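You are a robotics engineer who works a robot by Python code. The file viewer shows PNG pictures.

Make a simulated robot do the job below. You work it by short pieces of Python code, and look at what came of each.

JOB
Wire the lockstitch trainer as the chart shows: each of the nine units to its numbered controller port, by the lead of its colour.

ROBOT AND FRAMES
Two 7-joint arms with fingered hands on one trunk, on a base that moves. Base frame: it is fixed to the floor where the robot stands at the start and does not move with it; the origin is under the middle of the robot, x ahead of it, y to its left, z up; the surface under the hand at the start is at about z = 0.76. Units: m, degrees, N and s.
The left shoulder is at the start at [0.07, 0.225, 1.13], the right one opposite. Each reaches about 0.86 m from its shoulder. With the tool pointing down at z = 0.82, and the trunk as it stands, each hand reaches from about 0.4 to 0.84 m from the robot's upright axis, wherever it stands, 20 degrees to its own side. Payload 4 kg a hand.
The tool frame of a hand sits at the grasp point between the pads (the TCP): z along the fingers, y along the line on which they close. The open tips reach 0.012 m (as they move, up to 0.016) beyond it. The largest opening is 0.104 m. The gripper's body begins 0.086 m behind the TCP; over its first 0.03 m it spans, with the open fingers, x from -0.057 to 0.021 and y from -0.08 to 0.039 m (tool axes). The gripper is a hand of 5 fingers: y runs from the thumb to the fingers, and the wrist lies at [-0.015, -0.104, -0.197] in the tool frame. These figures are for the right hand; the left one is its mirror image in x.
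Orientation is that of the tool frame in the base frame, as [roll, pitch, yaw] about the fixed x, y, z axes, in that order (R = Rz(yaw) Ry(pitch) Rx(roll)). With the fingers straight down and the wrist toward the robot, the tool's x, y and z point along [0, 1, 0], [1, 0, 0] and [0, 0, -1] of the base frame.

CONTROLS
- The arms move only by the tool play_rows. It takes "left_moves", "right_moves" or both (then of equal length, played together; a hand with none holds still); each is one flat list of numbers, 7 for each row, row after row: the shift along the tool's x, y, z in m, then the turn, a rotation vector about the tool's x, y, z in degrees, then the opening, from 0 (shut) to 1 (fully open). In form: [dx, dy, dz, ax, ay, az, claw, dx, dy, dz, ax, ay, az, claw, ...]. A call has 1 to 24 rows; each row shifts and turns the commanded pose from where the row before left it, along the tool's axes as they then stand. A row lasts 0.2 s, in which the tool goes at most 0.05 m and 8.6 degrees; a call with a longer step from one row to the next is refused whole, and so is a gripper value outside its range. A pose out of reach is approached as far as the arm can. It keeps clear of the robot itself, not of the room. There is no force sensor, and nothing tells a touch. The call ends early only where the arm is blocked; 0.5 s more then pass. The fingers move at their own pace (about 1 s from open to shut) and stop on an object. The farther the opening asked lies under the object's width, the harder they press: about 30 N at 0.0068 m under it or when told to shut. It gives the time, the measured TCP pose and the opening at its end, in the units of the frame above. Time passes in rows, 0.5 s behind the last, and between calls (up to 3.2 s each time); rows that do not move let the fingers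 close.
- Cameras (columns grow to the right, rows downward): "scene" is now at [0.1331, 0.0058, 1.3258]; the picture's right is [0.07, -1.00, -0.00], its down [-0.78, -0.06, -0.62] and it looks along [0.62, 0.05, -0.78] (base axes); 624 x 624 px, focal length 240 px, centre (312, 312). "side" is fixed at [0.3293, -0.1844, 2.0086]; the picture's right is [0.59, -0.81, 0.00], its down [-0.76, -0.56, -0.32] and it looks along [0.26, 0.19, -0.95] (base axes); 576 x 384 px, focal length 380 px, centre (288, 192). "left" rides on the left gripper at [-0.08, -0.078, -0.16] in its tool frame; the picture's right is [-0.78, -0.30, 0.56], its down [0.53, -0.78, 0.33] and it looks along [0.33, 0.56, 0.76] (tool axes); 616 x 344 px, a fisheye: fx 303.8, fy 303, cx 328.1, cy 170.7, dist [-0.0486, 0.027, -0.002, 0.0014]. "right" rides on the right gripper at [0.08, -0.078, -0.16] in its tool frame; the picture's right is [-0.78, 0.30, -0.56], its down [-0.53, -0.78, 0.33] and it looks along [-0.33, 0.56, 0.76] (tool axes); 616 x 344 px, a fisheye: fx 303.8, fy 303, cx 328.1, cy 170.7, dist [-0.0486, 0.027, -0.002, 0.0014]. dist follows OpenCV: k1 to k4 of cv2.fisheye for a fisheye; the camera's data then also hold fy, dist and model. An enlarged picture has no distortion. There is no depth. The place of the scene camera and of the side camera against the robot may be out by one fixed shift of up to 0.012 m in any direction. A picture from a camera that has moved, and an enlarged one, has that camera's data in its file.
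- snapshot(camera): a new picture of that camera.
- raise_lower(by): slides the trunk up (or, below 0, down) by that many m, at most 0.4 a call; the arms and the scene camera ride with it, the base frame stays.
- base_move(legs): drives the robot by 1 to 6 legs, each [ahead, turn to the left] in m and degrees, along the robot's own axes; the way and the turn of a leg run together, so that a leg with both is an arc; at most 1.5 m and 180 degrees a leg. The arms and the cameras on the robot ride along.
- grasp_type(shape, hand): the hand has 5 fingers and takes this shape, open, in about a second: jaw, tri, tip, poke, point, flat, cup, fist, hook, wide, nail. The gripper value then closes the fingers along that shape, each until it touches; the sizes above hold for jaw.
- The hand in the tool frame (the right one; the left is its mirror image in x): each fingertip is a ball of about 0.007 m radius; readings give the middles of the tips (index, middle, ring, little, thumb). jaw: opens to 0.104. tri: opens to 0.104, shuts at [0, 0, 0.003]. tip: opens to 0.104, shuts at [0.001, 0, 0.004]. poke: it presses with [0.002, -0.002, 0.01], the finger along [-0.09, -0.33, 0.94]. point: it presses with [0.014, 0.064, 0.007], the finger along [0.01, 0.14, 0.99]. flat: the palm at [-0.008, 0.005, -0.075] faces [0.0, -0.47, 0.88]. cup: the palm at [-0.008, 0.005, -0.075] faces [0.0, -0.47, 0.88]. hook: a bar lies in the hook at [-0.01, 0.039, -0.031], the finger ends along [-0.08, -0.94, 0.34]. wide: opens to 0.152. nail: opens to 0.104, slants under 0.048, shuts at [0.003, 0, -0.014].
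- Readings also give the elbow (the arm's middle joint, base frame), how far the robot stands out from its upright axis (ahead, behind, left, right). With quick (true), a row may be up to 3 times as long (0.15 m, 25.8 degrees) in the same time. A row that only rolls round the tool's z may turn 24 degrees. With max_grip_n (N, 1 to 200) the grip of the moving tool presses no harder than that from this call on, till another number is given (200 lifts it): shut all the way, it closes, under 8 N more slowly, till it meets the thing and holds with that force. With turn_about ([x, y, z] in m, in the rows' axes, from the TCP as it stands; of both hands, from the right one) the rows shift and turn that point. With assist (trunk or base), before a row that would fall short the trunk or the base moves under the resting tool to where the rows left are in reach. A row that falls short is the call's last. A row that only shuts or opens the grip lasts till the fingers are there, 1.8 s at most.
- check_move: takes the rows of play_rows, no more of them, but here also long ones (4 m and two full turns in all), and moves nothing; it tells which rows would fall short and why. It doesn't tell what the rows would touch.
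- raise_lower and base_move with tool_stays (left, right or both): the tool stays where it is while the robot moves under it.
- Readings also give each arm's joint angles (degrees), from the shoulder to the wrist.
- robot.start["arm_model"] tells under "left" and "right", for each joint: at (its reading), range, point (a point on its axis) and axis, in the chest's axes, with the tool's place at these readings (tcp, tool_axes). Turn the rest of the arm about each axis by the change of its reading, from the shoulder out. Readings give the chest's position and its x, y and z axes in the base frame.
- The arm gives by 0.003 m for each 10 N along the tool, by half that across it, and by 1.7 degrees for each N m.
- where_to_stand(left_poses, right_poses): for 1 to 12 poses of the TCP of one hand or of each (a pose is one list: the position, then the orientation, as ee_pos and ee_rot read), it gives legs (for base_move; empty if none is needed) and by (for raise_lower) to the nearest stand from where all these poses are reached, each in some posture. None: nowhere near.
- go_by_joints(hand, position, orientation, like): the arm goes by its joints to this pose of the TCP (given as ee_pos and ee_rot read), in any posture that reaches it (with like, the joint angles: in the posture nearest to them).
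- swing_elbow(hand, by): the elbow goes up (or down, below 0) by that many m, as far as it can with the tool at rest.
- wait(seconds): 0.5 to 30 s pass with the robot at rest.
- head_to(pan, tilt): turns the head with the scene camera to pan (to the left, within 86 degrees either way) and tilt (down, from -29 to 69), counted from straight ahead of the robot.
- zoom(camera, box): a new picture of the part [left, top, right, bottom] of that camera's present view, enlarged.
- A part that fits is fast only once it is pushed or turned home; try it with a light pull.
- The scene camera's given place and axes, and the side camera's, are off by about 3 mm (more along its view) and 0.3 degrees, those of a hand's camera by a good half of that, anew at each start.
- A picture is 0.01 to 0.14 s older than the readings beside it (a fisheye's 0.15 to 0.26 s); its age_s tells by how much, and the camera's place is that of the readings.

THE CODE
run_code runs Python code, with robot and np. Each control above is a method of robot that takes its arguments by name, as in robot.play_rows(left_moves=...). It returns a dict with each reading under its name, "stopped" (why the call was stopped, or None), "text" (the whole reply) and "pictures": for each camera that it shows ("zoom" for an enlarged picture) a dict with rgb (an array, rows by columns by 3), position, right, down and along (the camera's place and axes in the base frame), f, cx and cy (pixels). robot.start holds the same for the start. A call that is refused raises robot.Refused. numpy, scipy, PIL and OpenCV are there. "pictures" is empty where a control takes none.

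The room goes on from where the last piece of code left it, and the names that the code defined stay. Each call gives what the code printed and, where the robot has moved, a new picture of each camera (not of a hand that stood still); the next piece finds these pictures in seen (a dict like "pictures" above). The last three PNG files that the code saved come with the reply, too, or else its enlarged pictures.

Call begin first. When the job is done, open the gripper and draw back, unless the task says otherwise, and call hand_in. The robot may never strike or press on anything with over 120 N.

Request:
begin()

```text
The code runs in /workdir/runs/start0.
clock: 0.0
left_ee_pos: [0.4403, 0.017, 1.1511]
left_ee_rot: [-179.9, 0.1, 90.0]
left_grip_width: 0.1039
left_shape: jaw
left_fingertips: [[-0.0055, 0.0582, 0.0035], [0.0112, 0.0588, 0.0048], [0.0276, 0.06, 0.0005], [0.0427, 0.0573, -0.0183], [-0.0005, -0.0585, 0.0019]]
left_joint angles: [104.7, 18.3, -62.8, 111.2, 75.8, -115.2, 84.6]
left_elbow: [0.3775, 0.3124, 1.2219]
right_ee_pos: [0.5056, -0.3719, 1.069]
right_ee_rot: [-179.9, 0.0, 90.0]
right_grip_width: 0.1034
right_shape: jaw
right_fingertips: [[0.0053, 0.0588, 0.0033], [-0.011, 0.0593, 0.0037], [-0.0273, 0.0581, 0.0003], [-0.0429, 0.0568, -0.0185], [0.0005, -0.0587, 0.0018]]
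right_joint angles: [-10.0, 118.5, 17.0, 111.6, 98.0, -52.6, 34.7]
right_elbow: [0.1176, -0.5118, 1.2875]
trunk travel left (down, up): [-0.625, 0.315]
robot x, y, heading: [-0.0009, 0.0031, 0.1]
stands out: [0.581, 0.27, 0.381, 0.592]
chest position: [0.0009, 0.0007, 1.13]
chest axes: [[1.0, 0.0, -0.0002], [0.0, 1.0, 0.0001], [0.0002, -0.0001, 1.0]]
head pan, tilt: [4.2, 51.4]
at 0 s; pictures: scene, right, left, side
```

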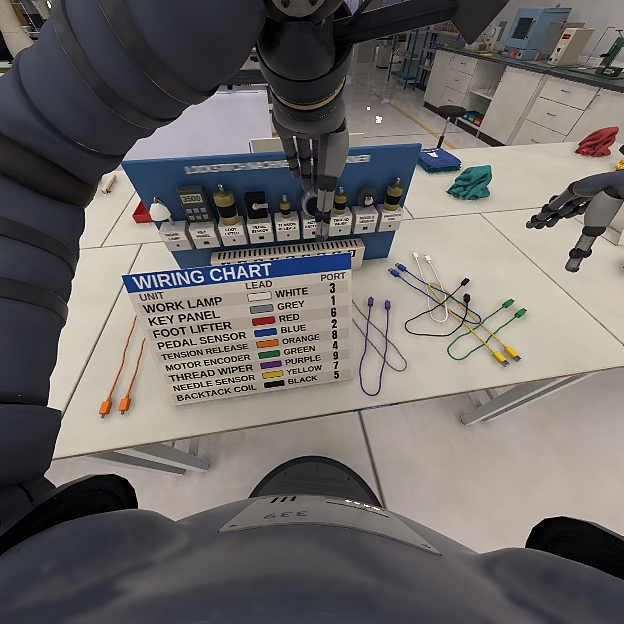

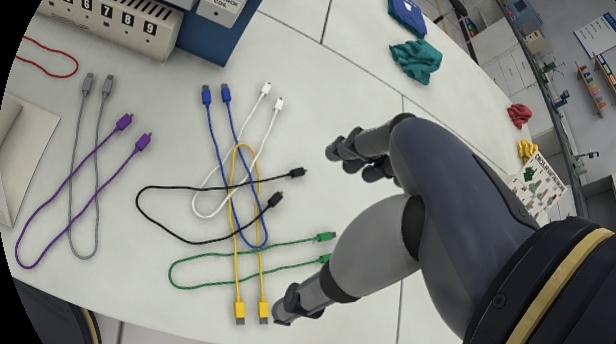

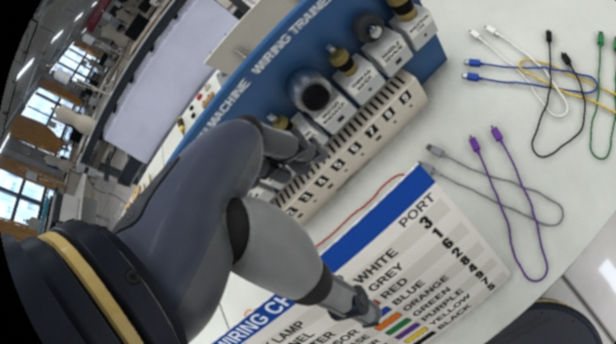

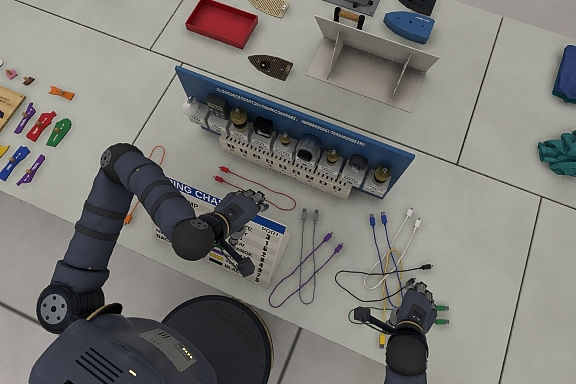

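```python
import numpy as np, cv2, os
from PIL import Image
def save(p,name):
    Image.fromarray(p['rgb'] if isinstance(p,dict) else p).save(name)
r=robot.zoom(camera='scene',box=[110,230,370,420]);save(r['pictures']['zoom'],'a.png')
r=robot.zoom(camera='scene',box=[130,140,430,290]);save(r['pictures']['zoom'],'b.png')
r=robot.zoom(camera='side',box=[160,50,430,230]);save(r['pictures']['zoom'],'c.png')
print(r['text']); print({k:(v if k!='rgb' else v.shape) for k,v in r['pictures']['zoom'].items()})
print(robot.start.keys()); print(robot.start['arm_model'])
```

```text
2.13 times; it has an f, cx and cy of its own
{'position': array([ 0.3293, -0.1844,  2.0086]), 'right': array([ 0.5914, -0.8064,  0.    ]), 'down': array([-0.7633, -0.5599, -0.3224]), 'along': array([ 0.2599,  0.1907, -0.9466]), 'f': 810.2, 'cx': 273.1, 'cy': 302.9, 'age_s': 0.044, 'rgb': (384, 576, 3)}
dict_keys(['stopped', 'text', 'clock', 'left_ee_pos', 'left_ee_rot', 'left_grip_width', 'left_shape', 'left_fingertips', 'left_joint angles', 'left_elbow', 'right_ee_pos', 'right_ee_rot', 'right_grip_width', 'right_shape', 'right_fingertips', 'right_joint angles', 'right_elbow', 'trunk travel left (down, up)', 'robot x, y, heading', 'stands out', 'chest position', 'chest axes', 'head pan, tilt', 'pictures', 'arm_model'])
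{'left': {'at': [104.68, 18.33, -62.81, 111.19, 75.84, -115.17, 84.58], 'range': [[-66.0, 170.0], [-23.0, 147.0], [-147.0, 147.0], [2.0, 144.0], [-164.0, 164.0], [-115.0, 115.0], [-172.0, 172.0]], 'point': [[0.0698, 0.1552, 0.0001], [0.0698, 0.2252, 0.0], [0.1607, 0.2563, 0.0239], [0.3759, 0.3121, 0.0898], [0.3756, 0.2225, 0.1368], [0.336, 0.0326, 0.2193], [0.3691, 0.0325, 0.1754]], 'axis': [[0.0, -1.0, 0.0001], [-0.2537, 0.0001, 0.9673], [-0.9182, -0.3146, -0.2407], [0.3646, -0.4339, -0.8239], [0.1876, 0.9009, -0.3914], [-0.7951, -0.0947, -0.599], [-0.6018, 0.0003, 0.7987]], 'slides': [False, False, False, False, False, False, False], 'tcp': [0.4404, 0.0175, 0.022], 'tool_axes': [[0.0, 1.0, -0.0003], [1.0, 0.0, -0.0001], [-0.0001, -0.0003, -1.0]]}, 'right': {'at': [-9.98, 118.46, 16.96, 111.56, 97.97, -52.62, 34.67], 'range': [[-66.0, 170.0], [-23.0, 147.0], [-147.0, 147.0], [2.0, 144.0], [-164.0, 164.0], [-115.0, 115.0], [-172.0, 172.0]], 'point': [[0.0698, -0.1548, 0.0001], [0.0698, -0.2248, 0.0001], [0.078, -0.3119, 0.0466], [0.1168, -0.5122, 0.1568], [0.2136, -0.4826, 0.1571], [0.4006, -0.3873, 0.1377], [0.4337, -0.3873, 0.0938]], 'axis': [[0.0, -1.0, 0.0001], [-0.9849, 0.0, 0.1731], [0.0825, -0.8791, 0.4694], [-0.1417, 0.4559, 0.8787], [0.8871, 0.4523, -0.0916], [0.4546, -0.8223, 0.3422], [0.6018, 0.0003, -0.7987]], 'slides': [False, False, False, False, False, False, False], 'tcp': [0.505, -0.3722, -0.0595], 'tool_axes': [[-0.0003, 1.0, 0.0001], [1.0, 0.0003, -0.0001], [-0.0001, 0.0001, -1.0]]}}
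at 0 s; pictures: a.png, b.png, c.png
```

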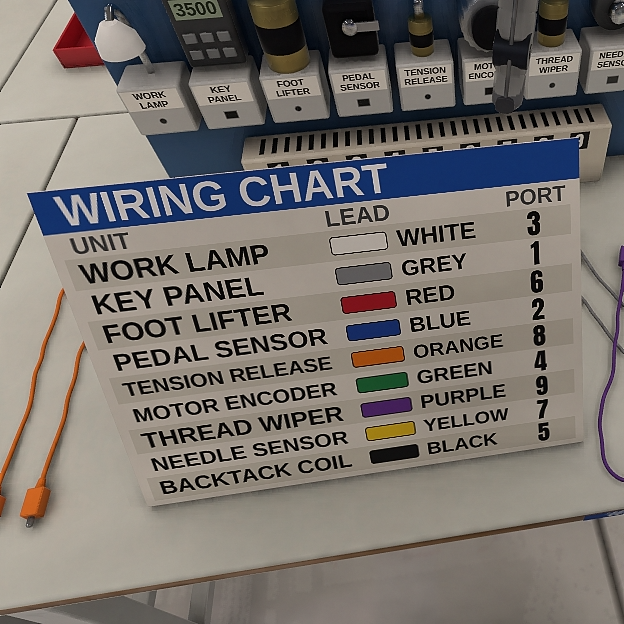

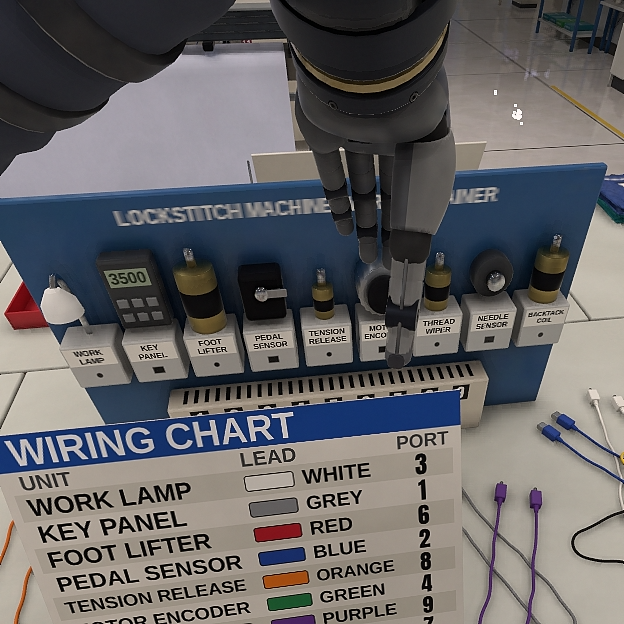

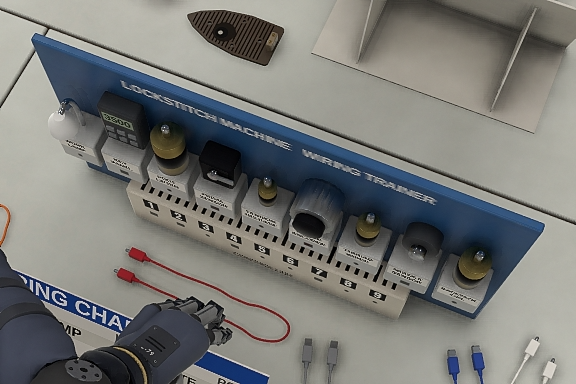

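```python
r=robot.zoom(camera='scene',box=[340,240,540,410]);save(r['pictures']['zoom'],'a.png')
r=robot.zoom(camera='right',box=[60,60,360,340]);save(r['pictures']['zoom'],'b.png')
r=robot.zoom(camera='left',box=[260,20,460,230]);save(r['pictures']['zoom'],'c.png')
for k,p in robot.start['pictures'].items(): print(k,{a:b for a,b in p.items() if a!='rgb'})
```

```text
scene {'position': array([0.1331, 0.0058, 1.3258]), 'right': array([ 7.270e-02, -9.974e-01, -1.000e-04]), 'down': array([-0.7794, -0.0568, -0.624 ]), 'along': array([ 0.6223,  0.0455, -0.7814]), 'f': 239.8, 'cx': 312.0, 'cy': 312.0, 'age_s': 0.018}
right {'position': array([ 0.4266, -0.2931,  1.2304]), 'right': array([ 0.2966, -0.7755,  0.5573]), 'down': array([-0.7773, -0.535 , -0.331 ]), 'along': array([ 0.5549, -0.3349, -0.7616]), 'f': 303.8, 'cx': 328.1, 'cy': 170.7, 'fy': 303.0, 'dist': array([-0.0486,  0.027 , -0.002 ,  0.0014]), 'model': 'fisheye', 'age_s': 0.232}
left {'position': array([ 0.3641, -0.063 ,  1.3129]), 'right': array([-0.2964, -0.7767, -0.5557]), 'down': array([-0.7768,  0.5346, -0.333 ]), 'along': array([ 0.5557,  0.333 , -0.7618]), 'f': 303.8, 'cx': 328.1, 'cy': 170.7, 'fy': 303.0, 'dist': array([-0.0486,  0.027 , -0.002 ,  0.0014]), 'model': 'fisheye', 'age_s': 0.185}
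side {'position': array([ 0.3293, -0.1844,  2.0086]), 'right': array([ 0.5914, -0.8064,  0.    ]), 'down': array([-0.7633, -0.5599, -0.3224]), 'along': array([ 0.2599,  0.1907, -0.9466]), 'f': 379.8, 'cx': 288.0, 'cy': 192.0, 'age_s': 0.044}
at 0 s; pictures: a.png, b.png, c.png
```

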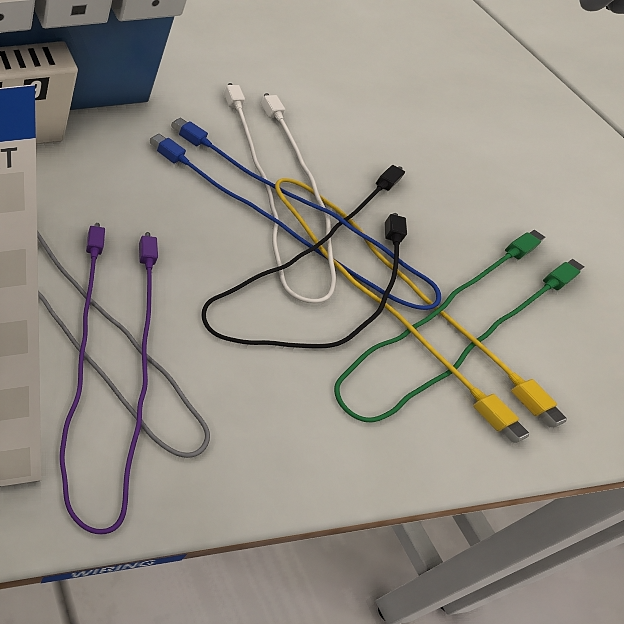

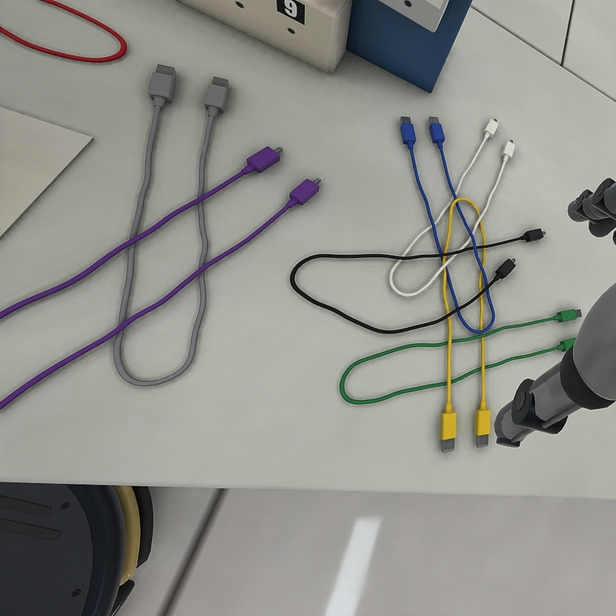

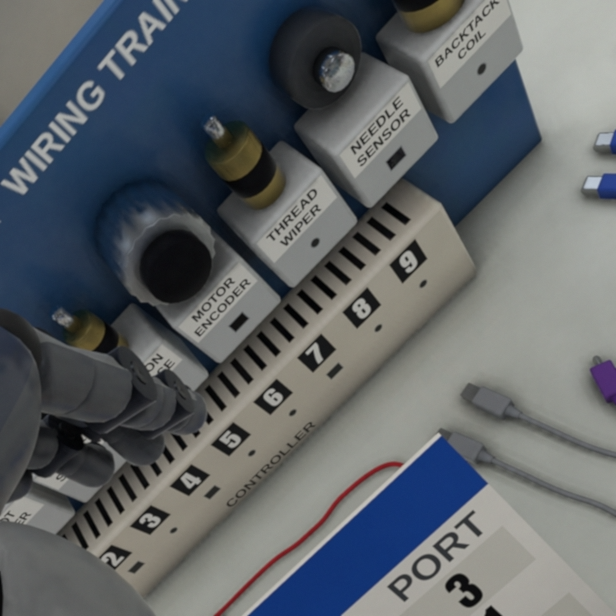

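```python
from scipy.spatial.transform import Rotation as Rot
from scipy.optimize import least_squares
np.set_printoptions(precision=4,suppress=True,linewidth=160)
def camR(p): 
    M=np.array([p['right'],p['down'],p['along']],float).T
    u,s,vt=np.linalg.svd(M); return u@vt
def ray(p,u,v):
    if p.get('model')=='fisheye':
        K=np.array([[p['f'],0,p['cx']],[0,p['fy'],p['cy']],[0,0,1]])
        xd=(u-p['cx'])/p['f']; yd=(v-p['cy'])/p['fy']; td=np.hypot(xd,yd); k=p['dist']; t=td
        for i in range(20):
            t2=t*t; t=td/(1+k[0]*t2+k[1]*t2**2+k[2]*t2**3+k[3]*t2**4)
        s=np.sin(t)/max(td,1e-9); d=np.array([xd*s,yd*s,np.cos(t)])
    else:
        d=np.array([(u-p['cx'])/p['f'],(v-p['cy'])/p.get('fy',p['f']),1.])
    d=camR(p)@d; return d/np.linalg.norm(d)
def proj(p,X):
    X=np.asarray(X,float); c=(X-p['position'])@camR(p)
    if p.get('model')=='fisheye':
        r=np.hypot(c[...,0],c[...,1]); t=np.arctan2(r,c[...,2]); k=p['dist']; t2=t*t
        td=t*(1+k[0]*t2+k[1]*t2**2+k[2]*t2**3+k[3]*t2**4); s=td/np.maximum(r,1e-9)
        return np.stack([p['cx']+p['f']*c[...,0]*s,p['cy']+p['fy']*c[...,1]*s],-1)
    return np.stack([p['cx']+p['f']*c[...,0]/c[...,2],p['cy']+p.get('fy',p['f'])*c[...,1]/c[...,2]],-1)
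def onz(p,u,v,z):
    d=ray(p,u,v); return p['position']+d*(z-p['position'][2])/d[2]
def onplane(p,u,v,P0,n):
    d=ray(p,u,v); return p['position']+d*np.dot(np.asarray(P0)-p['position'],n)/np.dot(d,n)
def tri(obs):
    A=np.zeros((3,3));b=np.zeros(3)
    for p,u,v in obs:
        d=ray(p,u,v);M=np.eye(3)-np.outer(d,d);A+=M;b+=M@p['position']
    X=np.linalg.solve(A,b)
    res=[np.linalg.norm(np.cross(X-p['position'],ray(p,u,v))) for p,u,v in obs]
    return X,np.array(res)
S0=robot.start['pictures']
zs=robot.zoom(camera='side',box=[160,50,430,230])['pictures']['zoom']
zc=robot.zoom(camera='scene',box=[130,140,430,290])['pictures']['zoom']
zl=r['pictures']['zoom']
print('backtack',tri([(zs,466,303),(zc,540,334),(zl,482,69)]))
print('needle',tri([(zs,406,288),(zc,488,340),(zl,396,157)]))
print('worklamp',tri([(zs,78,158),(zc,98,377)]))
print('port9',tri([(zs,376,308),(zl,423,284)]))
print('port2',tri([(zs,180,229),(zl,137,567)]))
print('board TL',tri([(zs,32,37),(S0['scene'],122,162)]),'TR',tri([(zs,543,229),(zc,606,166)]))
print('chart TR',tri([(S0['scene'],351,252),(S0['side'],286,226),(zl,441,431)]))
print('chart TL',onz(S0['scene'],122,276,0.92))
print('chart BR',onz(S0['scene'],353,379,0.76),'BL',onz(S0['scene'],176,404,0.76))
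print('edge',onz(S0['scene'],52,459,0.76),onz(S0['scene'],620,364,0.76))
for n,uv in dict(orange=(106,406),orange2=(124,404),purple=(371,301),purple2=(387,305),blue=(394,273),blue2=(401,267),white=(416,256),black=(465,282),black2=(467,298),green=(508,304),green2=(520,313),yellow=(499,357),yellow2=(511,352)).items(): print(n,onz(S0['scene'],*uv,0.765))
print('red',onz(zs,137,255,0.765),onz(zs,125,275,.765),'grey',onz(zs,307,353,.765),onz(zs,333,356,.765))
print('yellow z',tri([(S0['scene'],499,357),(S0['right'],240,309)]),tri([(S0['scene'],387,305),(S0['right'],144,143),(S0['left'],496,133),(S0['side'],339,247)]))
```

```text
backtack (array([ 0.7881, -0.1786,  0.9234]), array([0.0074, 0.008 , 0.0099]))
needle (array([ 0.7515, -0.1009,  0.9378]), array([0.0053, 0.0044, 0.005 ]))
worklamp (array([0.6344, 0.398 , 0.9411]), array([0., 0.]))
port9 (array([ 0.75  , -0.0725,  0.8038]), array([0.0044, 0.0044]))
port2 (array([0.6683, 0.251 , 0.8172]), array([0.0013, 0.0013]))
board TL (array([0.6825, 0.4622, 1.1219]), array([0.0013, 0.0013])) TR (array([ 0.8379, -0.2109,  1.1222]), array([0.0006, 0.0006]))
chart TR (array([ 0.5143, -0.0405,  1.0364]), array([0.0018, 0.0029, 0.0041]))
chart TL [0.5354 0.504  0.92  ]
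chart BR [ 0.38   -0.0776  0.76  ] BL [0.2894 0.3325 0.76  ]
edge [0.165  0.5367 0.76  ] [ 0.4705 -0.7642  0.76  ]
orange [0.2721 0.4868 0.765 ]
orange2 [0.2794 0.4484 0.765 ]
purple [ 0.6366 -0.1412  0.765 ]
purple2 [ 0.6238 -0.1888  0.765 ]
blue [ 0.7714 -0.2304  0.765 ]
blue2 [ 0.8046 -0.2593  0.765 ]
white [ 0.8704 -0.3239  0.765 ]
black [ 0.744  -0.4596  0.765 ]
black2 [ 0.6711 -0.4427  0.765 ]
green [ 0.6549 -0.5602  0.765 ]
green2 [ 0.621  -0.5805  0.765 ]
yellow [ 0.4656 -0.4578  0.765 ]
yellow2 [ 0.4831 -0.4955  0.765 ]
red [0.6051 0.2972 0.765 ] [0.5661 0.2906 0.765 ] grey [ 0.6349 -0.027   0.765 ] [ 0.6552 -0.0631  0.765 ]
yellow z (array([ 0.4489, -0.4334,  0.7938]), array([0.0007, 0.0007])) (array([ 0.6065, -0.1822,  0.779 ]), array([0.0039, 0.0073, 0.003 , 0.0059]))
at 0 s; pictures: 008_zoom.png, 009_zoom.png
```

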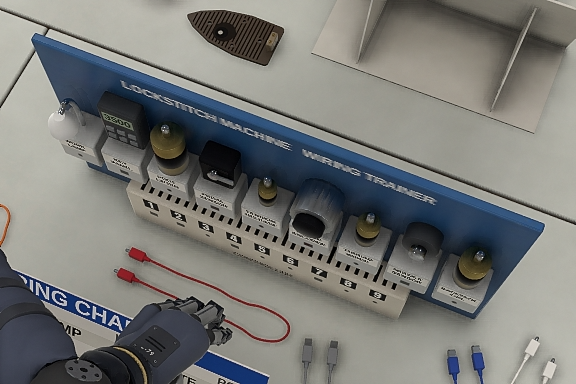

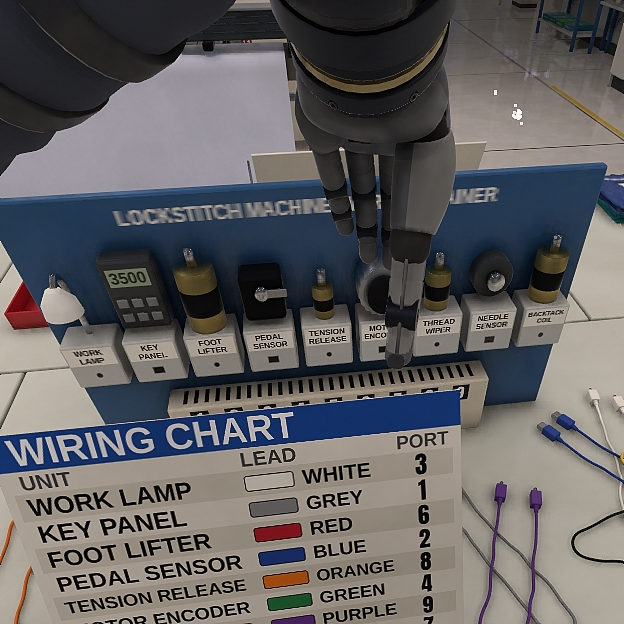

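```python
import time
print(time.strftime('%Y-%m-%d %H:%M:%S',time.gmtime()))
for sh in ['tri','nail','tip']:
    r=robot.grasp_type(shape=sh,hand='right')
    print(sh,'open',r['right_grip_width'],r['right_fingertips'])
    for c in [0.4,0.17,0.0]:
        r=robot.play_rows(right_moves=[0,0,0,0,0,0,c])
        print(sh,c,r['right_grip_width'],r['right_fingertips'],r['clock'])
print(r['text'])
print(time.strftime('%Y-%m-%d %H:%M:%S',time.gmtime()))
z=robot.zoom(camera='scene',box=[500,150,624,290]);save(z['pictures']['zoom'],'a.png')
```

```text
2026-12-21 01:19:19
tri open 0.1021 [[0.0083, 0.0573, 0.0035], [-0.009, 0.0596, 0.0035], [-0.0247, -0.0074, -0.0492], [-0.0358, -0.0088, -0.0556], [0.0005, -0.0587, 0.0018]]
tri 0.4 0.0408 [[0.0076, 0.0283, 0.0039], [-0.0092, 0.0274, 0.004], [-0.0245, -0.0073, -0.0548], [-0.0364, -0.0079, -0.0625], [0.0003, -0.0278, 0.0035]] 2.5
tri 0.17 0.0175 [[0.0091, 0.0154, 0.0036], [-0.0094, 0.0153, 0.0043], [-0.0245, -0.0073, -0.0548], [-0.0364, -0.0079, -0.0625], [0.0, -0.0171, 0.0028]] 4.0
tri 0.0 0.0 [[0.011, 0.0015, 0.0031], [-0.0092, 0.0008, 0.0031], [-0.0251, -0.0068, -0.0581], [-0.0365, -0.008, -0.0647], [0.001, -0.0019, 0.0011]] 5.3
nail open 0.0942 [[0.0024, 0.0523, 0.0039], [-0.0087, -0.0056, -0.0444], [-0.0239, -0.0074, -0.0567], [-0.0365, -0.008, -0.0647], [-0.0009, -0.0555, 0.0029]]
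nail 0.4 0.0409 [[0.0004, 0.0265, -0.0137], [-0.0093, -0.0038, -0.048], [-0.0252, -0.0069, -0.0561], [-0.0372, -0.0085, -0.0616], [0.0016, -0.027, -0.0145]] 7.8
nail 0.17 0.0174 [[0.0026, 0.0139, -0.0141], [-0.0093, -0.004, -0.0471], [-0.0248, -0.0071, -0.0544], [-0.0367, -0.0082, -0.0619], [0.0017, -0.0173, -0.0165]] 8.9
nail 0.0 0.0 [[0.0037, 0.0053, -0.0131], [-0.0093, -0.004, -0.0471], [-0.0248, -0.0071, -0.0544], [-0.0367, -0.0082, -0.0619], [0.0022, -0.0066, -0.0151]] 10.2
tip open 0.0905 [[-0.0003, 0.0567, 0.0024], [-0.0093, -0.004, -0.0471], [-0.0248, -0.007, -0.056], [-0.0367, -0.0082, -0.0619], [0.0008, -0.0561, 0.0024]]
tip 0.4 0.0414 [[0.0, 0.027, 0.0041], [-0.0093, -0.004, -0.0471], [-0.0249, -0.0071, -0.056], [-0.0367, -0.0082, -0.0619], [0.0004, -0.0287, 0.0028]] 12.8
tip 0.17 0.0159 [[0.0013, 0.015, 0.0038], [-0.0089, -0.0034, -0.0473], [-0.026, -0.0065, -0.056], [-0.0367, -0.0082, -0.0619], [0.0009, -0.0152, 0.003]] 14.1
tip 0.0 0.0001 [[0.0013, 0.0045, 0.0041], [-0.0089, -0.0034, -0.0473], [-0.026, -0.0065, -0.056], [-0.0371, -0.0074, -0.0635], [-0.0001, -0.0041, 0.0026]] 15.2
clock: 15.2
left_ee_pos: [0.4403, 0.017, 1.1511]
left_ee_rot: [-179.9, 0.1, 90.0]
left_grip_width: 0.1039
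left_shape: jaw
left_fingertips: [[-0.0055, 0.0582, 0.0035], [0.0112, 0.0588, 0.0048], [0.0276, 0.06, 0.0005], [0.0427, 0.0573, -0.0183], [-0.0005, -0.0585, 0.0019]]
left_joint angles: [104.7, 18.3, -62.8, 111.2, 75.8, -115.2, 84.6]
left_elbow: [0.3775, 0.3124, 1.2219]
right_ee_pos: [0.5056, -0.3719, 1.069]
right_ee_rot: [-179.9, 0.0, 90.0]
right_grip_width: 0.0001
right_shape: tip
right_fingertips: [[0.0013, 0.0045, 0.0041], [-0.0089, -0.0034, -0.0473], [-0.026, -0.0065, -0.056], [-0.0371, -0.0074, -0.0635], [-0.0001, -0.0041, 0.0026]]
right_joint angles: [-10.0, 118.5, 17.0, 111.6, 98.0, -52.6, 34.7]
right_elbow: [0.1176, -0.5118, 1.2875]
right joints allow a turn about the tool's z of: [140.0, -150.0]
trunk travel left (down, up): [-0.625, 0.315]
robot x, y, heading: [-0.0009, 0.0031, 0.1]
stands out: [0.547, 0.27, 0.381, 0.592]
chest position: [0.0009, 0.0007, 1.13]
chest axes: [[1.0, 0.0, -0.0001], [0.0, 1.0, 0.0001], [0.0001, -0.0001, 1.0]]
head pan, tilt: [4.2, 51.4]
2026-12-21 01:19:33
at 15 s; pictures: scene, right, side, a.png
```

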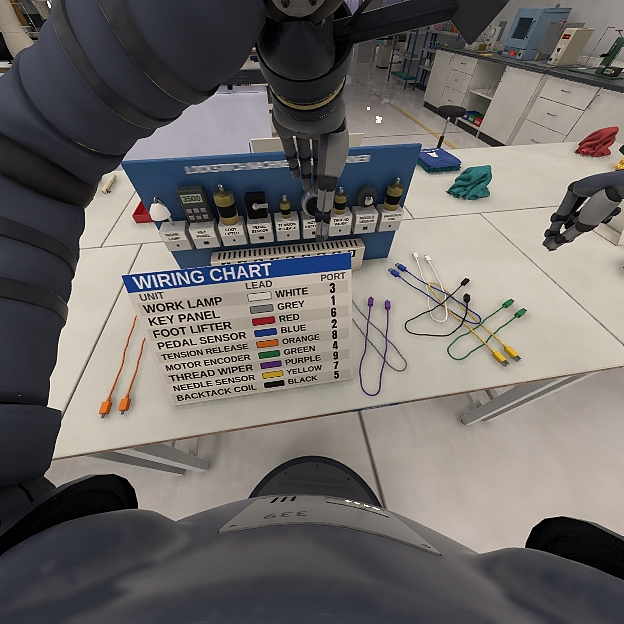

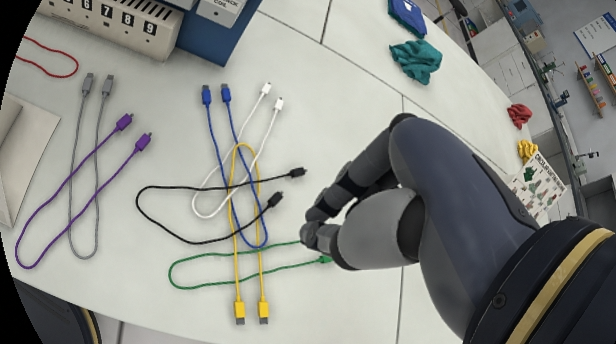

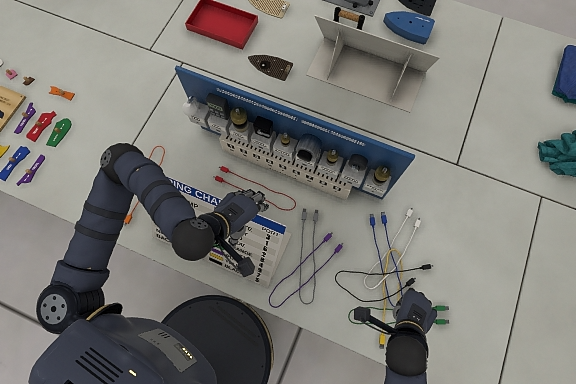

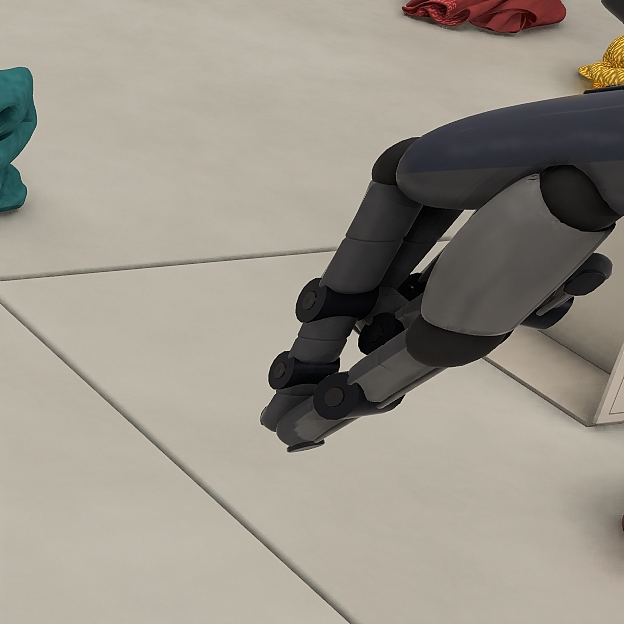

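```python
lib = r'''
import numpy as np, cv2, time
from PIL import Image
from scipy.spatial.transform import Rotation as Rot
from scipy.optimize import least_squares
ST={}
def upd(r):
    for k,v in r.items():
        if k not in('pictures','text'): ST[k]=v
    if r.get('stopped'): print('STOPPED:',r['stopped'])
    return r
def eul2R(e): return Rot.from_euler('xyz',e,degrees=True).as_matrix()
def R2eul(R): return Rot.from_matrix(R).as_euler('xyz',degrees=True)
def pose(h): return np.array(ST[h+'_ee_pos'],float),eul2R(ST[h+'_ee_rot'])
def rv(R): return np.degrees(Rot.from_matrix(R).as_rotvec())
def Rv(v): return Rot.from_rotvec(np.radians(np.asarray(v,float))).as_matrix()
GR={'left':1.0,'right':0.0}
def mkrows(p0,R0,wps,g,step=0.04,astep=7.5):
    rows=[];poses=[];p=np.array(p0,float);R=R0
    for p1,R1 in wps:
        if R1 is None: R1=R
        p1=np.array(p1,float); w=rv(R.T@R1)
        n=max(1,int(np.ceil(max(np.linalg.norm(p1-p)/step,np.linalg.norm(w)/astep)-1e-9)))
        pa,Ra=p,R
        for i in range(1,n+1):
            pn=pa+(p1-pa)*i/n; Rn=Ra@Rv(w*i/n)
            rows.append(list(R.T@(pn-p))+list(w/n)+[g]); p,R=pn,Rn; poses.append((p,R))
    return rows,poses
def play(h,rows,**kw):
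    r=None
    for i in range(0,len(rows),24):
        fl=[float(x) for row in rows[i:i+24] for x in row]
        r=upd(robot.play_rows(**{h+'_moves':fl},**kw))
        if r.get('stopped'): break
    GR[h]=rows[-1][6]
    return r
def path(h,wps,g=None,step=0.04,astep=7.5,**kw):
    p,R=pose(h); g=GR[h] if g is None else g
    rows,_=mkrows(p,R,wps,g,step,astep); return play(h,rows,**kw)
def go(h,p,R=None,g=None,step=0.04,astep=7.5,**kw): return path(h,[(p,R)],g,step,astep,**kw)
def rel(h,d,g=None,step=0.04,**kw):
    p,R=pose(h); return go(h,p+np.array(d,float),R,g,step,**kw)
def grip(h,g,**kw): return play(h,[[0,0,0,0,0,0,g]],**kw)
def chk(h,wps):
    p,R=pose(h); rows,_=mkrows(p,R,wps,GR[h],1.0,60)
    return robot.check_move(**{h+'_moves':[float(x) for row in rows for x in row]})['text']
AM=robot.start['arm_model']
def rotm(a,t):
    K=np.array([[0,-a[2],a[1]],[a[2],0,-a[0]],[-a[1],a[0],0]]); return np.eye(3)+np.sin(t)*K+(1-np.cos(t))*K@K
for h in AM:
    m=AM[h]; m['A']=np.array(m['axis'],float); m['A']/=np.linalg.norm(m['A'],axis=1)[:,None]; m['P']=np.array(m['point'],float)
    u,s,vt=np.linalg.svd(np.array(m['tool_axes'],float).T); m['R']=u@vt
def chest(): return np.array(ST['chest position'],float),np.array(ST['chest axes'],float).T
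def fk(h,q,ch=None):
    m=AM[h]; c,C=chest() if ch is None else ch
    R=C.copy();t=c.copy();pts=[];ax=[]
    for i in range(7):
        pts.append(R@m['P'][i]+t); ax.append(R@m['A'][i])
        Ri=rotm(m['A'][i],np.radians(q[i]-m['at'][i])); t=R@(m['P'][i]-Ri@m['P'][i])+t; R=R@Ri
    return R@np.array(m['tcp'])+t,R@m['R'],np.array(pts),np.array(ax)
def q_(h): return np.array(ST[h+'_joint angles'],float)
def show(h):
    print(h,'pos',ST[h+'_ee_pos'],'rot',ST[h+'_ee_rot'],'w',ST[h+'_grip_width'],'q',ST[h+'_joint angles'],'elb',ST[h+'_elbow'],'chest',ST['chest position'])
def snap(c): 
    r=robot.snapshot(camera=c); return r['pictures'][c]
def zoom(c,box,name=None):
    z=robot.zoom(camera=c,box=[int(round(b)) for b in box])['pictures']['zoom']
    if name: Image.fromarray(z['rgb']).save(name)
    return z
'''
open('lib1.py','w').write(lib); exec(lib)
upd(r)
for h in['left','right']:
    p,R,pts,ax=fk(h,q_(h)); print(p,R2eul(R)); print(pts)
th=np.radians(13.1); N=np.array([np.cos(th),np.sin(th),0]); L=np.array([-np.sin(th),np.cos(th),0]); Z=np.array([0,0,1.])
B=np.array([N,L,Z]).T
def W(n,l,z): return B@np.array([n,l,z],float)
def Bc(X): return np.asarray(X)@B
upd(robot.raise_lower(by=0.2)); show('left'); show('right')
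upd(robot.head_to(pan=10,tilt=55))
```

```text
[0.4413 0.0181 1.1522] [179.9508   0.0051  90.0099]
[[0.0707 0.1559 1.1301]
 [0.0707 0.2259 1.13  ]
 [0.1616 0.2569 1.1539]
 [0.3768 0.3126 1.2199]
 [0.3764 0.223  1.2669]
 [0.3367 0.0331 1.3494]
 [0.3698 0.0331 1.3055]]
[ 0.5058 -0.371   1.0705] [-179.9883   -0.0235   90.0582]
[[ 0.0707 -0.1541  1.1301]
 [ 0.0707 -0.2241  1.1301]
 [ 0.0789 -0.3112  1.1766]
 [ 0.1178 -0.5114  1.2869]
 [ 0.2146 -0.4817  1.2872]
 [ 0.4015 -0.3862  1.2677]
 [ 0.4346 -0.3862  1.2238]]
left pos [0.4427, 0.0174, 1.3508] rot [-179.9, 0.1, 90.0] w 0.1039 q [104.8, 18.2, -62.7, 110.9, 75.9, -115.2, 84.4] elb [0.3759, 0.3135, 1.4181] chest [0.0003, -0.0002, 1.3278]
right pos [0.5061, -0.3732, 1.2697] rot [-179.8, -0.1, 90.0] w 0.0001 q [-10.0, 118.6, 17.0, 111.4, 98.3, -52.6, 34.5] elb [0.1157, -0.511, 1.4855] chest [0.0003, -0.0002, 1.3278]
at 19 s; pictures: scene, right, left, side
```

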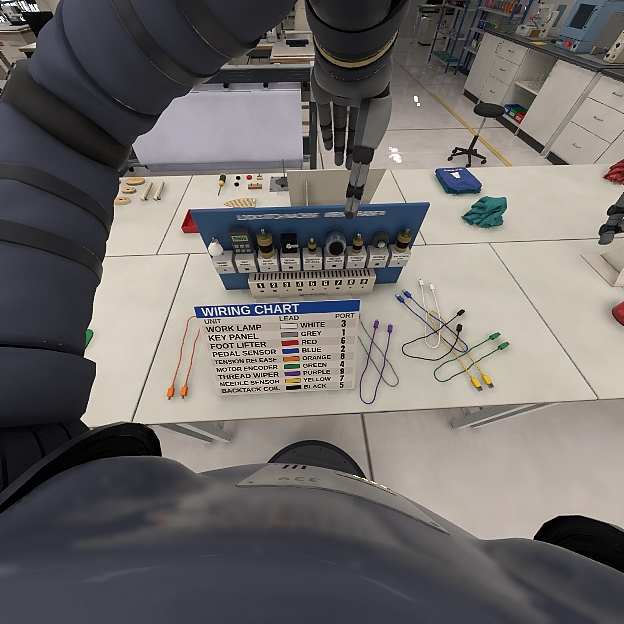

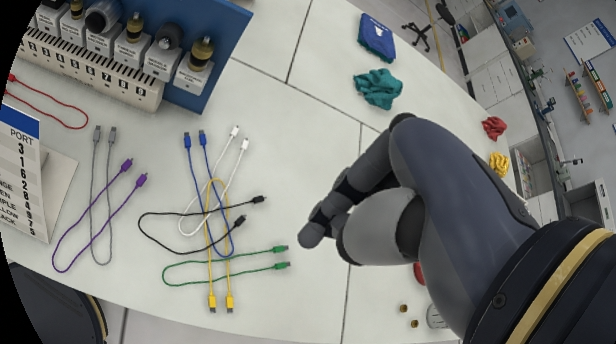

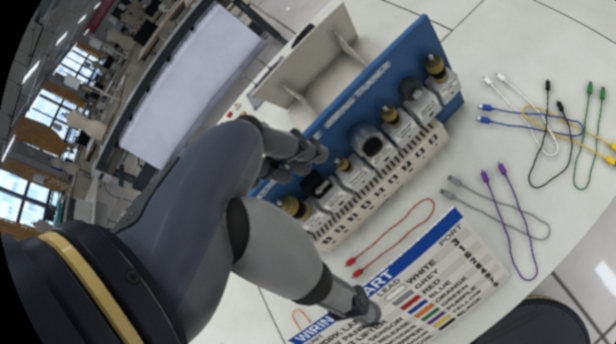

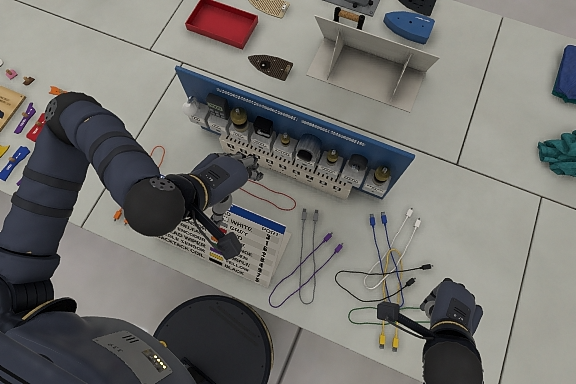

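```python
K={}
K['s1']=zoom('scene',[240,200,390,320],'a.png')
K['r1']=zoom('right',[0,60,160,280],'b.png')
K['l1']=zoom('left',[290,100,480,300],'c.png')
```

```text
at 19 s; pictures: a.png, b.png, c.png
```

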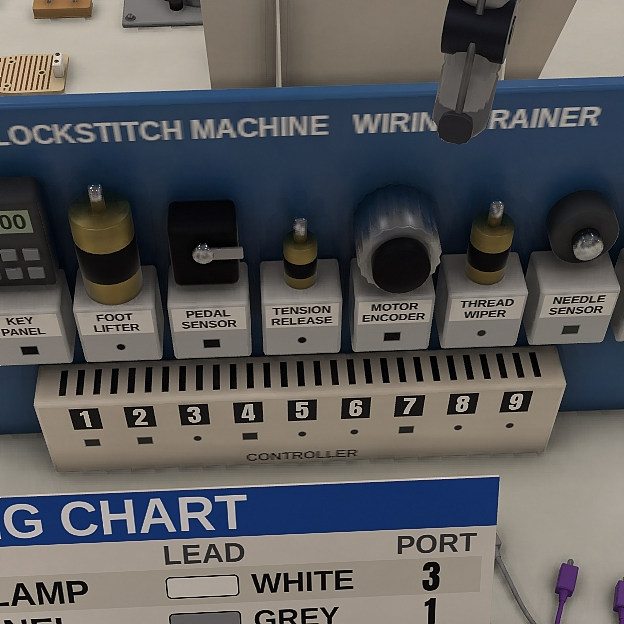

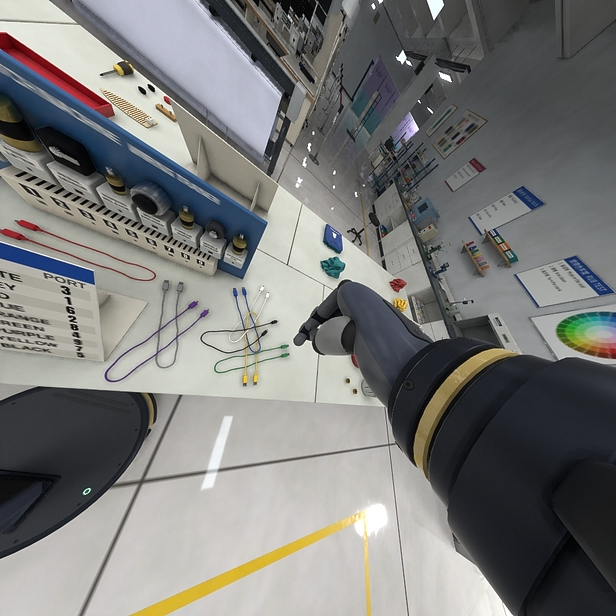

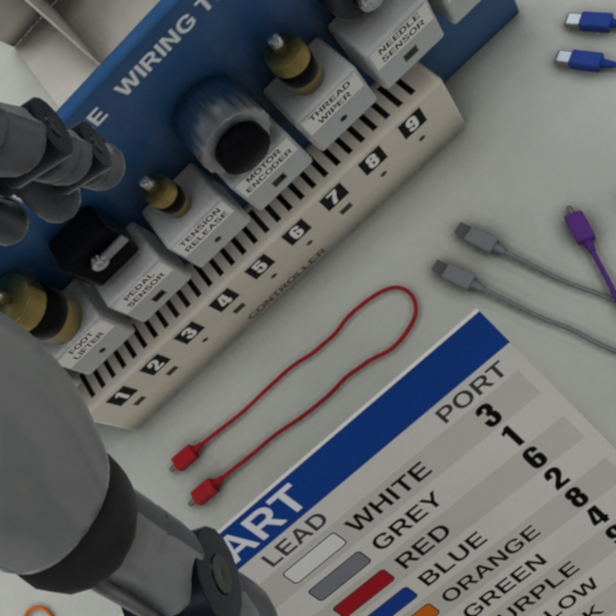

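```python
lib2=r'''
def handR(h,d,al):
    d=np.array(d,float); d/=np.linalg.norm(d); a=np.radians(al)
    u=np.array([0,0,1.])-d*d[2]; u/=np.linalg.norm(u)
    x=d*np.cos(a)+u*np.sin(a); z=d*np.sin(a)-u*np.cos(a)
    if h=='left': x=-x
    return np.array([x,np.cross(z,x),z]).T
def ik(h,p,R,q0,ch=None,it=60,marg=3):
    q=np.array(q0,float); lo,hi=np.array(AM[h]['range'],float).T; lo=lo+marg; hi=hi-marg
    for i in range(it):
        pp,RR,pts,ax=fk(h,q,ch); e=np.r_[p-pp,0.3*Rot.from_matrix(R@RR.T).as_rotvec()]
        if np.linalg.norm(e)<2e-4: return q,True
        J=np.vstack([np.cross(ax,pp-pts).T,0.3*ax.T])
        for k in range(3):
            dq=J.T@np.linalg.solve(J@J.T+1e-4*np.eye(6),e)
            bad=((q<=lo+1e-6)&(dq<0))|((q>=hi-1e-6)&(dq>0))
            if not bad.any(): break
            J[:,bad]=0
        s=min(1,0.5/np.abs(dq).max()) if np.abs(dq).max()>0 else 1
        q=np.clip(q+np.degrees(dq*s),lo,hi)
    return q,False
def mkch(n,l,z,yaw=13.1):
    return W(n,l,z),Rv([0,0,yaw])
def segpts(a,b,n=8): return a+(b-a)*np.linspace(0,1,n)[:,None]
def spheres(h,q,ch=None):
    p,R,pts,ax=fk(h,q,ch); sx=1 if h=='right' else -1
    S=[np.c_[segpts(pts[2],pts[3]),np.full(8,0.065)],np.c_[segpts(pts[3],pts[4],3),np.full(3,0.06)],np.c_[segpts(pts[4],pts[5]),np.linspace(.055,.04,8)],np.c_[segpts(pts[5],pts[6],3),np.full(3,0.045)]]
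    T=np.array([[-0.015,-0.104,-0.197,0.045],[-0.015,-0.075,-0.158,0.045],[-0.017,-0.045,-0.12,0.042],[-0.017,-0.01,-0.09,0.04],[-0.017,0.015,-0.06,0.036],[0.08,-0.078,-0.16,0.03]]); T[:,0]*=sx
    S.append(np.c_[p+T[:,:3]@R.T,T[:,3]]); return np.vstack(S)
def boxd(P,lo,hi): 
    d=np.maximum(np.maximum(np.array(lo)-P,P-np.array(hi)),0); return np.linalg.norm(d,axis=1)
def chartd(P):
    a=np.array([0.352,0.76]);b=np.array([0.492,1.036]);Q=P[:,[0,2]];t=np.clip((Q-a)@(b-a)/((b-a)@(b-a)),0,1)
    d=np.linalg.norm(Q-a-t[:,None]*(b-a),axis=1); dl=np.maximum(np.maximum(-0.16-P[:,1],P[:,1]-0.26),0); return np.hypot(d,dl)
def clear(h,q,ch=None):
    S=spheres(h,q,ch); P=Bc(S[:,:3]); r=S[:,3]
    return (chartd(P)-r).min(), (np.minimum(np.minimum(boxd(P,[0.709,-0.38,0.91],[0.8,0.28,1.06]),boxd(P,[0.76,-0.40,0.76],[0.8,0.30,1.125])),boxd(P,[0.709,-0.27,0.76],[0.8,0.17,0.88]))-r).min(), (P[:,2]-0.76-r).min()
def iks(h,p,R,ch=None,n=25,seed=0):
    rs=np.random.RandomState(seed); lo,hi=np.array(AM[h]['range'],float).T; out=[]
    for i in range(n):
        q,ok=ik(h,p,R,lo+(hi-lo)*rs.uniform(.1,.9,7),ch)
        if ok: out.append(q)
    return out
def qmarg(h,q):
    lo,hi=np.array(AM[h]['range'],float).T; return min((q-lo).min(),(hi-q).min())
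'''
open('lib2.py','w').write(lib2); exec(lib2)
t0=time.time()
for al in [30,45]:
  for n0,z0 in [(0.0,1.2),(0.1,1.15),(0.1,1.3)]:
    for l0 in [-0.2,0.1,0.35,0.6]:
        ch=mkch(n0,l0,z0); p=W(0.68,0.0,0.815); R=handR('right',N,al)
        sol=iks('right',p,R,ch,n=20)
        if not sol: print(al,n0,z0,l0,'none'); continue
        cs=[clear('right',q,ch) for q in sol]; i=int(np.argmax([min(c) for c in cs]))
        print(al,n0,z0,l0,len(sol),np.round(cs[i],3),np.round(sol[i]),'worst',round(min(c[0] for c in cs),3))
print(time.time()-t0)
```

```text
30 0.0 1.2 -0.2 none
30 0.0 1.2 0.1 13 [-0.041  0.01   0.062] [ 43. -10. -34.  53. 150.  92. -50.] worst -0.049
30 0.0 1.2 0.35 16 [-0.017  0.01   0.062] [ 93. -19. 144.  70. 145. -14. 155.] worst -0.048
30 0.0 1.2 0.6 17 [-0.03   0.01   0.062] [ 85.  15. 144.  44.   3.  10. -84.] worst -0.046
30 0.1 1.15 -0.2 none
30 0.1 1.15 0.1 14 [0.015 0.01  0.062] [ 103.   -3. -141.   87.   79.  -78. -167.] worst -0.06
30 0.1 1.15 0.35 15 [-0.045  0.01   0.031] [ 19.  16. -11. 102. 158.  96. -78.] worst -0.05
30 0.1 1.15 0.6 18 [0.012 0.01  0.062] [104.  12. 144.  81.  -4. -12. -86.] worst -0.057
30 0.1 1.3 -0.2 none
30 0.1 1.3 0.1 16 [0.011 0.01  0.062] [  76.   -3. -137.   65.   60.  -78. -169.] worst -0.049
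30 0.1 1.3 0.35 16 [0.007 0.01  0.062] [  82.   28. -144.   81.   43.  -64. -169.] worst -0.044
30 0.1 1.3 0.6 16 [0.    0.01  0.063] [ 69.   6. 126.  58. -27. -12. -26.] worst -0.05
45 0.0 1.2 -0.2 none
45 0.0 1.2 0.1 15 [-0.04   0.048  0.049] [ 31. -16. -21.  60. -55. -78. 135.] worst -0.048
45 0.0 1.2 0.35 14 [-0.04   0.048  0.049] [  90.   27. -143.   77.   39.  -63. -165.] worst -0.043
45 0.0 1.2 0.6 17 [-0.032  0.047  0.049] [  59.   53.  -87.   52. -161.   40.  -27.] worst -0.047
45 0.1 1.15 -0.2 none
45 0.1 1.15 0.1 15 [-0.025  0.048  0.049] [  85.    8. -122.   92.   46. -101. -159.] worst -0.055
45 0.1 1.15 0.35 15 [-0.042  0.048  0.05 ] [  98.   41. -142.  107.   31.  -79. -161.] worst -0.048
45 0.1 1.15 0.6 10 [-0.012  0.047  0.049] [ 69.  -8. 101.  86. -17. -38.  -8.] worst -0.05
45 0.1 1.3 -0.2 none
45 0.1 1.3 0.1 16 [-0.04   0.047  0.049] [ 21.  -2. -46.  67. 138.  86. -26.] worst -0.048
45 0.1 1.3 0.35 15 [-0.035  0.047  0.049] [  74.   32. -139.   83. -157.   72.   27.] worst -0.048
45 0.1 1.3 0.6 12 [-0.032  0.047  0.049] [ 28.  54. -57.  60.  -5. -39. 163.] worst -0.047
10.283186674118042
at 19 s; pictures: none, as the robot has not moved
```

```python
qr=q_('right'); ql=qr*np.array([1,1,-1,1,-1,1,-1]); p,R,_,_=fk('left',ql); print(p,R2eul(R))
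p0,R0=pose('left')
print(chk('left',[([0.5,0.37,1.33],R0)]))
r=go('left',[0.5,0.37,1.33],R0); show('left')
upd(robot.head_to(pan=45,tilt=50)); K['sL']=snap('scene'); save(K['sL'],'a.png')
upd(robot.head_to(pan=-35,tilt=50)); K['sR']=snap('scene'); save(K['sR'],'b.png')
upd(robot.head_to(pan=13,tilt=55));
```

```text
[0.5259 0.3358 1.3902] [ -27.741    55.9645 -104.9787]
every row is in reach
left fingertips at the last pose, as now bent (base frame): [[0.558, 0.363, 1.329], [0.559, 0.38, 1.328], [0.56, 0.397, 1.332], [0.557, 0.412, 1.351], [0.441, 0.369, 1.33]]
left pos [0.4994, 0.3705, 1.3304] rot [-179.8, 0.1, 90.0] w 0.1036 q [102.4, 73.4, -67.8, 107.3, 83.1, -90.6, 32.6] elb [0.1776, 0.5369, 1.3597] chest [0.0002, -0.0008, 1.33]
at 27 s; pictures: scene, left, side, a.png, b.png
```

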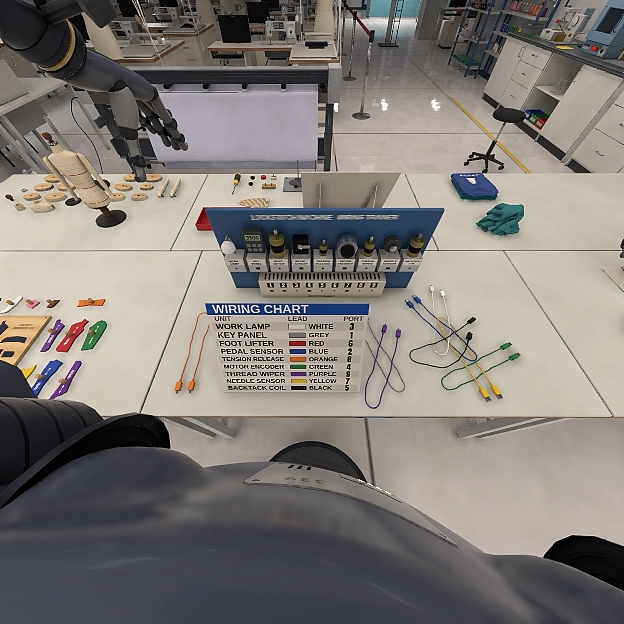

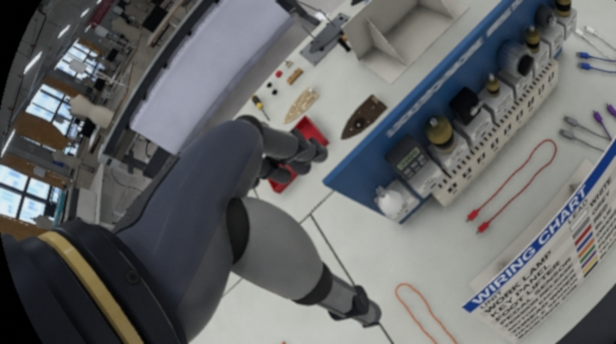

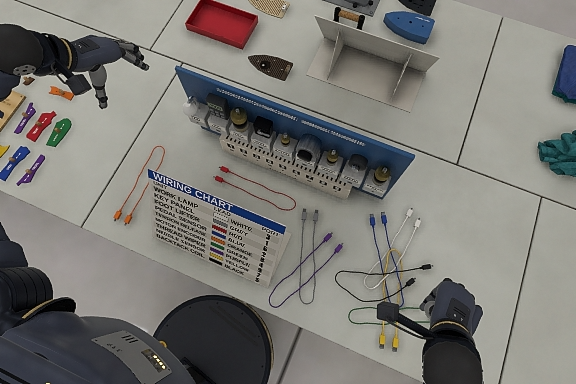

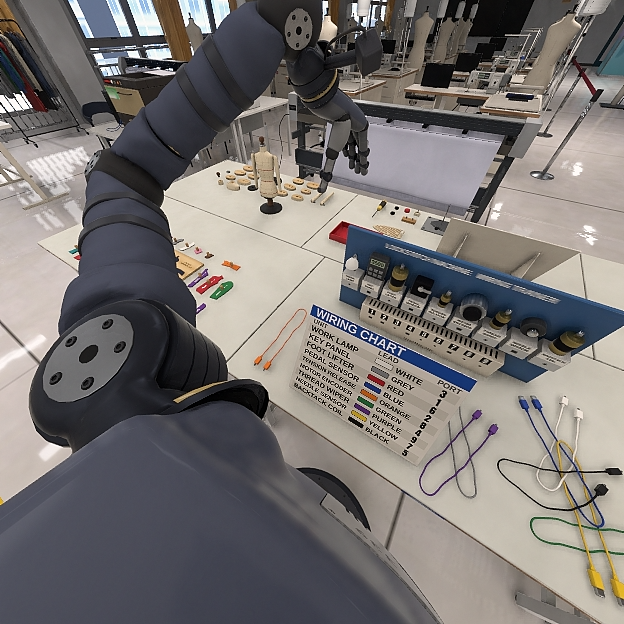

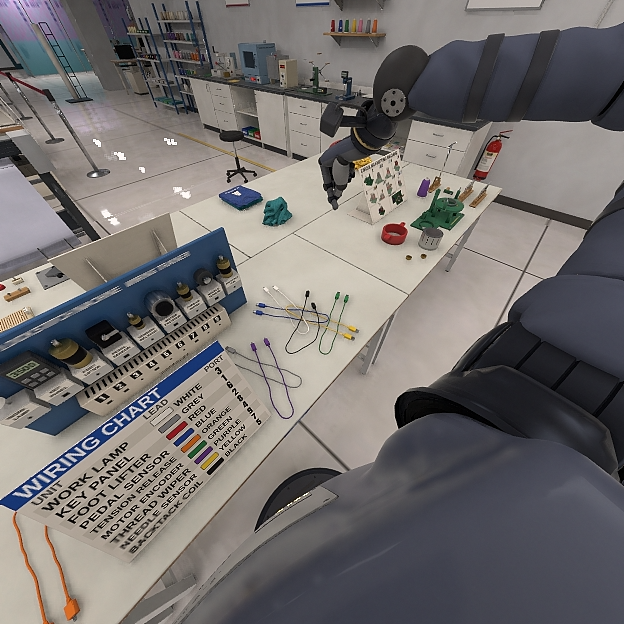

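```python
lib3=r'''
CT={}
for h in ['left','right']:
    pc=robot.start['pictures'][h]; R=eul2R(robot.start[h+'_ee_rot']); p=np.array(robot.start[h+'_ee_pos'])
    CT[h]=(R.T@(pc['position']-p),R.T@camR(pc))
def lookpose(h,cpos,target,Rnear=None):
    R=pose(h)[1] if Rnear is None else Rnear
    a=R@CT[h][1][:,2]; b=np.array(target,float)-cpos; b/=np.linalg.norm(b)
    ax=np.cross(a,b); s=np.linalg.norm(ax); R2=rotm(ax/s,np.arctan2(s,a@b))@R if s>1e-8 else R
    return np.array(cpos)-R2@CT[h][0],R2
def zoomat(c,X,half,name=None,p=None):
    p=snap(c) if p is None else p
    u,v=proj(p,X); H,Wd=p['rgb'].shape[:2]
    u=min(max(u,half),Wd-half); v=min(max(v,half),H-half)
    return zoom(c,[u-half,v-half,u+half,v+half],name)
'''
open('lib3.py','w').write(lib3); exec(lib3); print(CT)
K['side0']=snap('side'); K['sc0']=snap('scene')
K['sidechart']=zoom('side',[130,150,320,290],'a.png')
K['scchart']=zoom('scene',[190,280,380,410],'b.png')
p,R=lookpose('right',W(0.50,-0.48,1.15),W(0.48,-0.1,0.85)); print(Bc(p),R2eul(R)); print(chk('right',[(p,R)]))
```

```text
{'left': (array([-0.0803, -0.0765, -0.1615]), array([[-0.7758,  0.5352,  0.3343],
       [-0.2954, -0.7762,  0.557 ],
       [ 0.5576,  0.3334,  0.7602]])), 'right': (array([ 0.0788, -0.0793, -0.1613]), array([[-0.7756, -0.5351, -0.335 ],
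       [ 0.2956, -0.7767,  0.5562],
       [-0.5578,  0.3323,  0.7606]]))}
[ 0.4597 -0.3372  1.0216] [-128.022   -70.4433   87.0444]
right hand would fall short: row 2 (row 2: joint 1, 5 at its end (1 is at the shoulder); short by 0.105 m and 30.0 degrees; another posture of the arm reaches the last pose; with assist the robot looks for a place from which the rows are in reach)
right fingertips at the last pose, as now bent (base frame): [[0.518, -0.234, 1.031], [0.567, -0.263, 1.026], [0.571, -0.276, 1.014], [0.574, -0.284, 1.004], [0.533, -0.221, 1.015]]
at 27 s; pictures: scene, side, a.png, b.png
```

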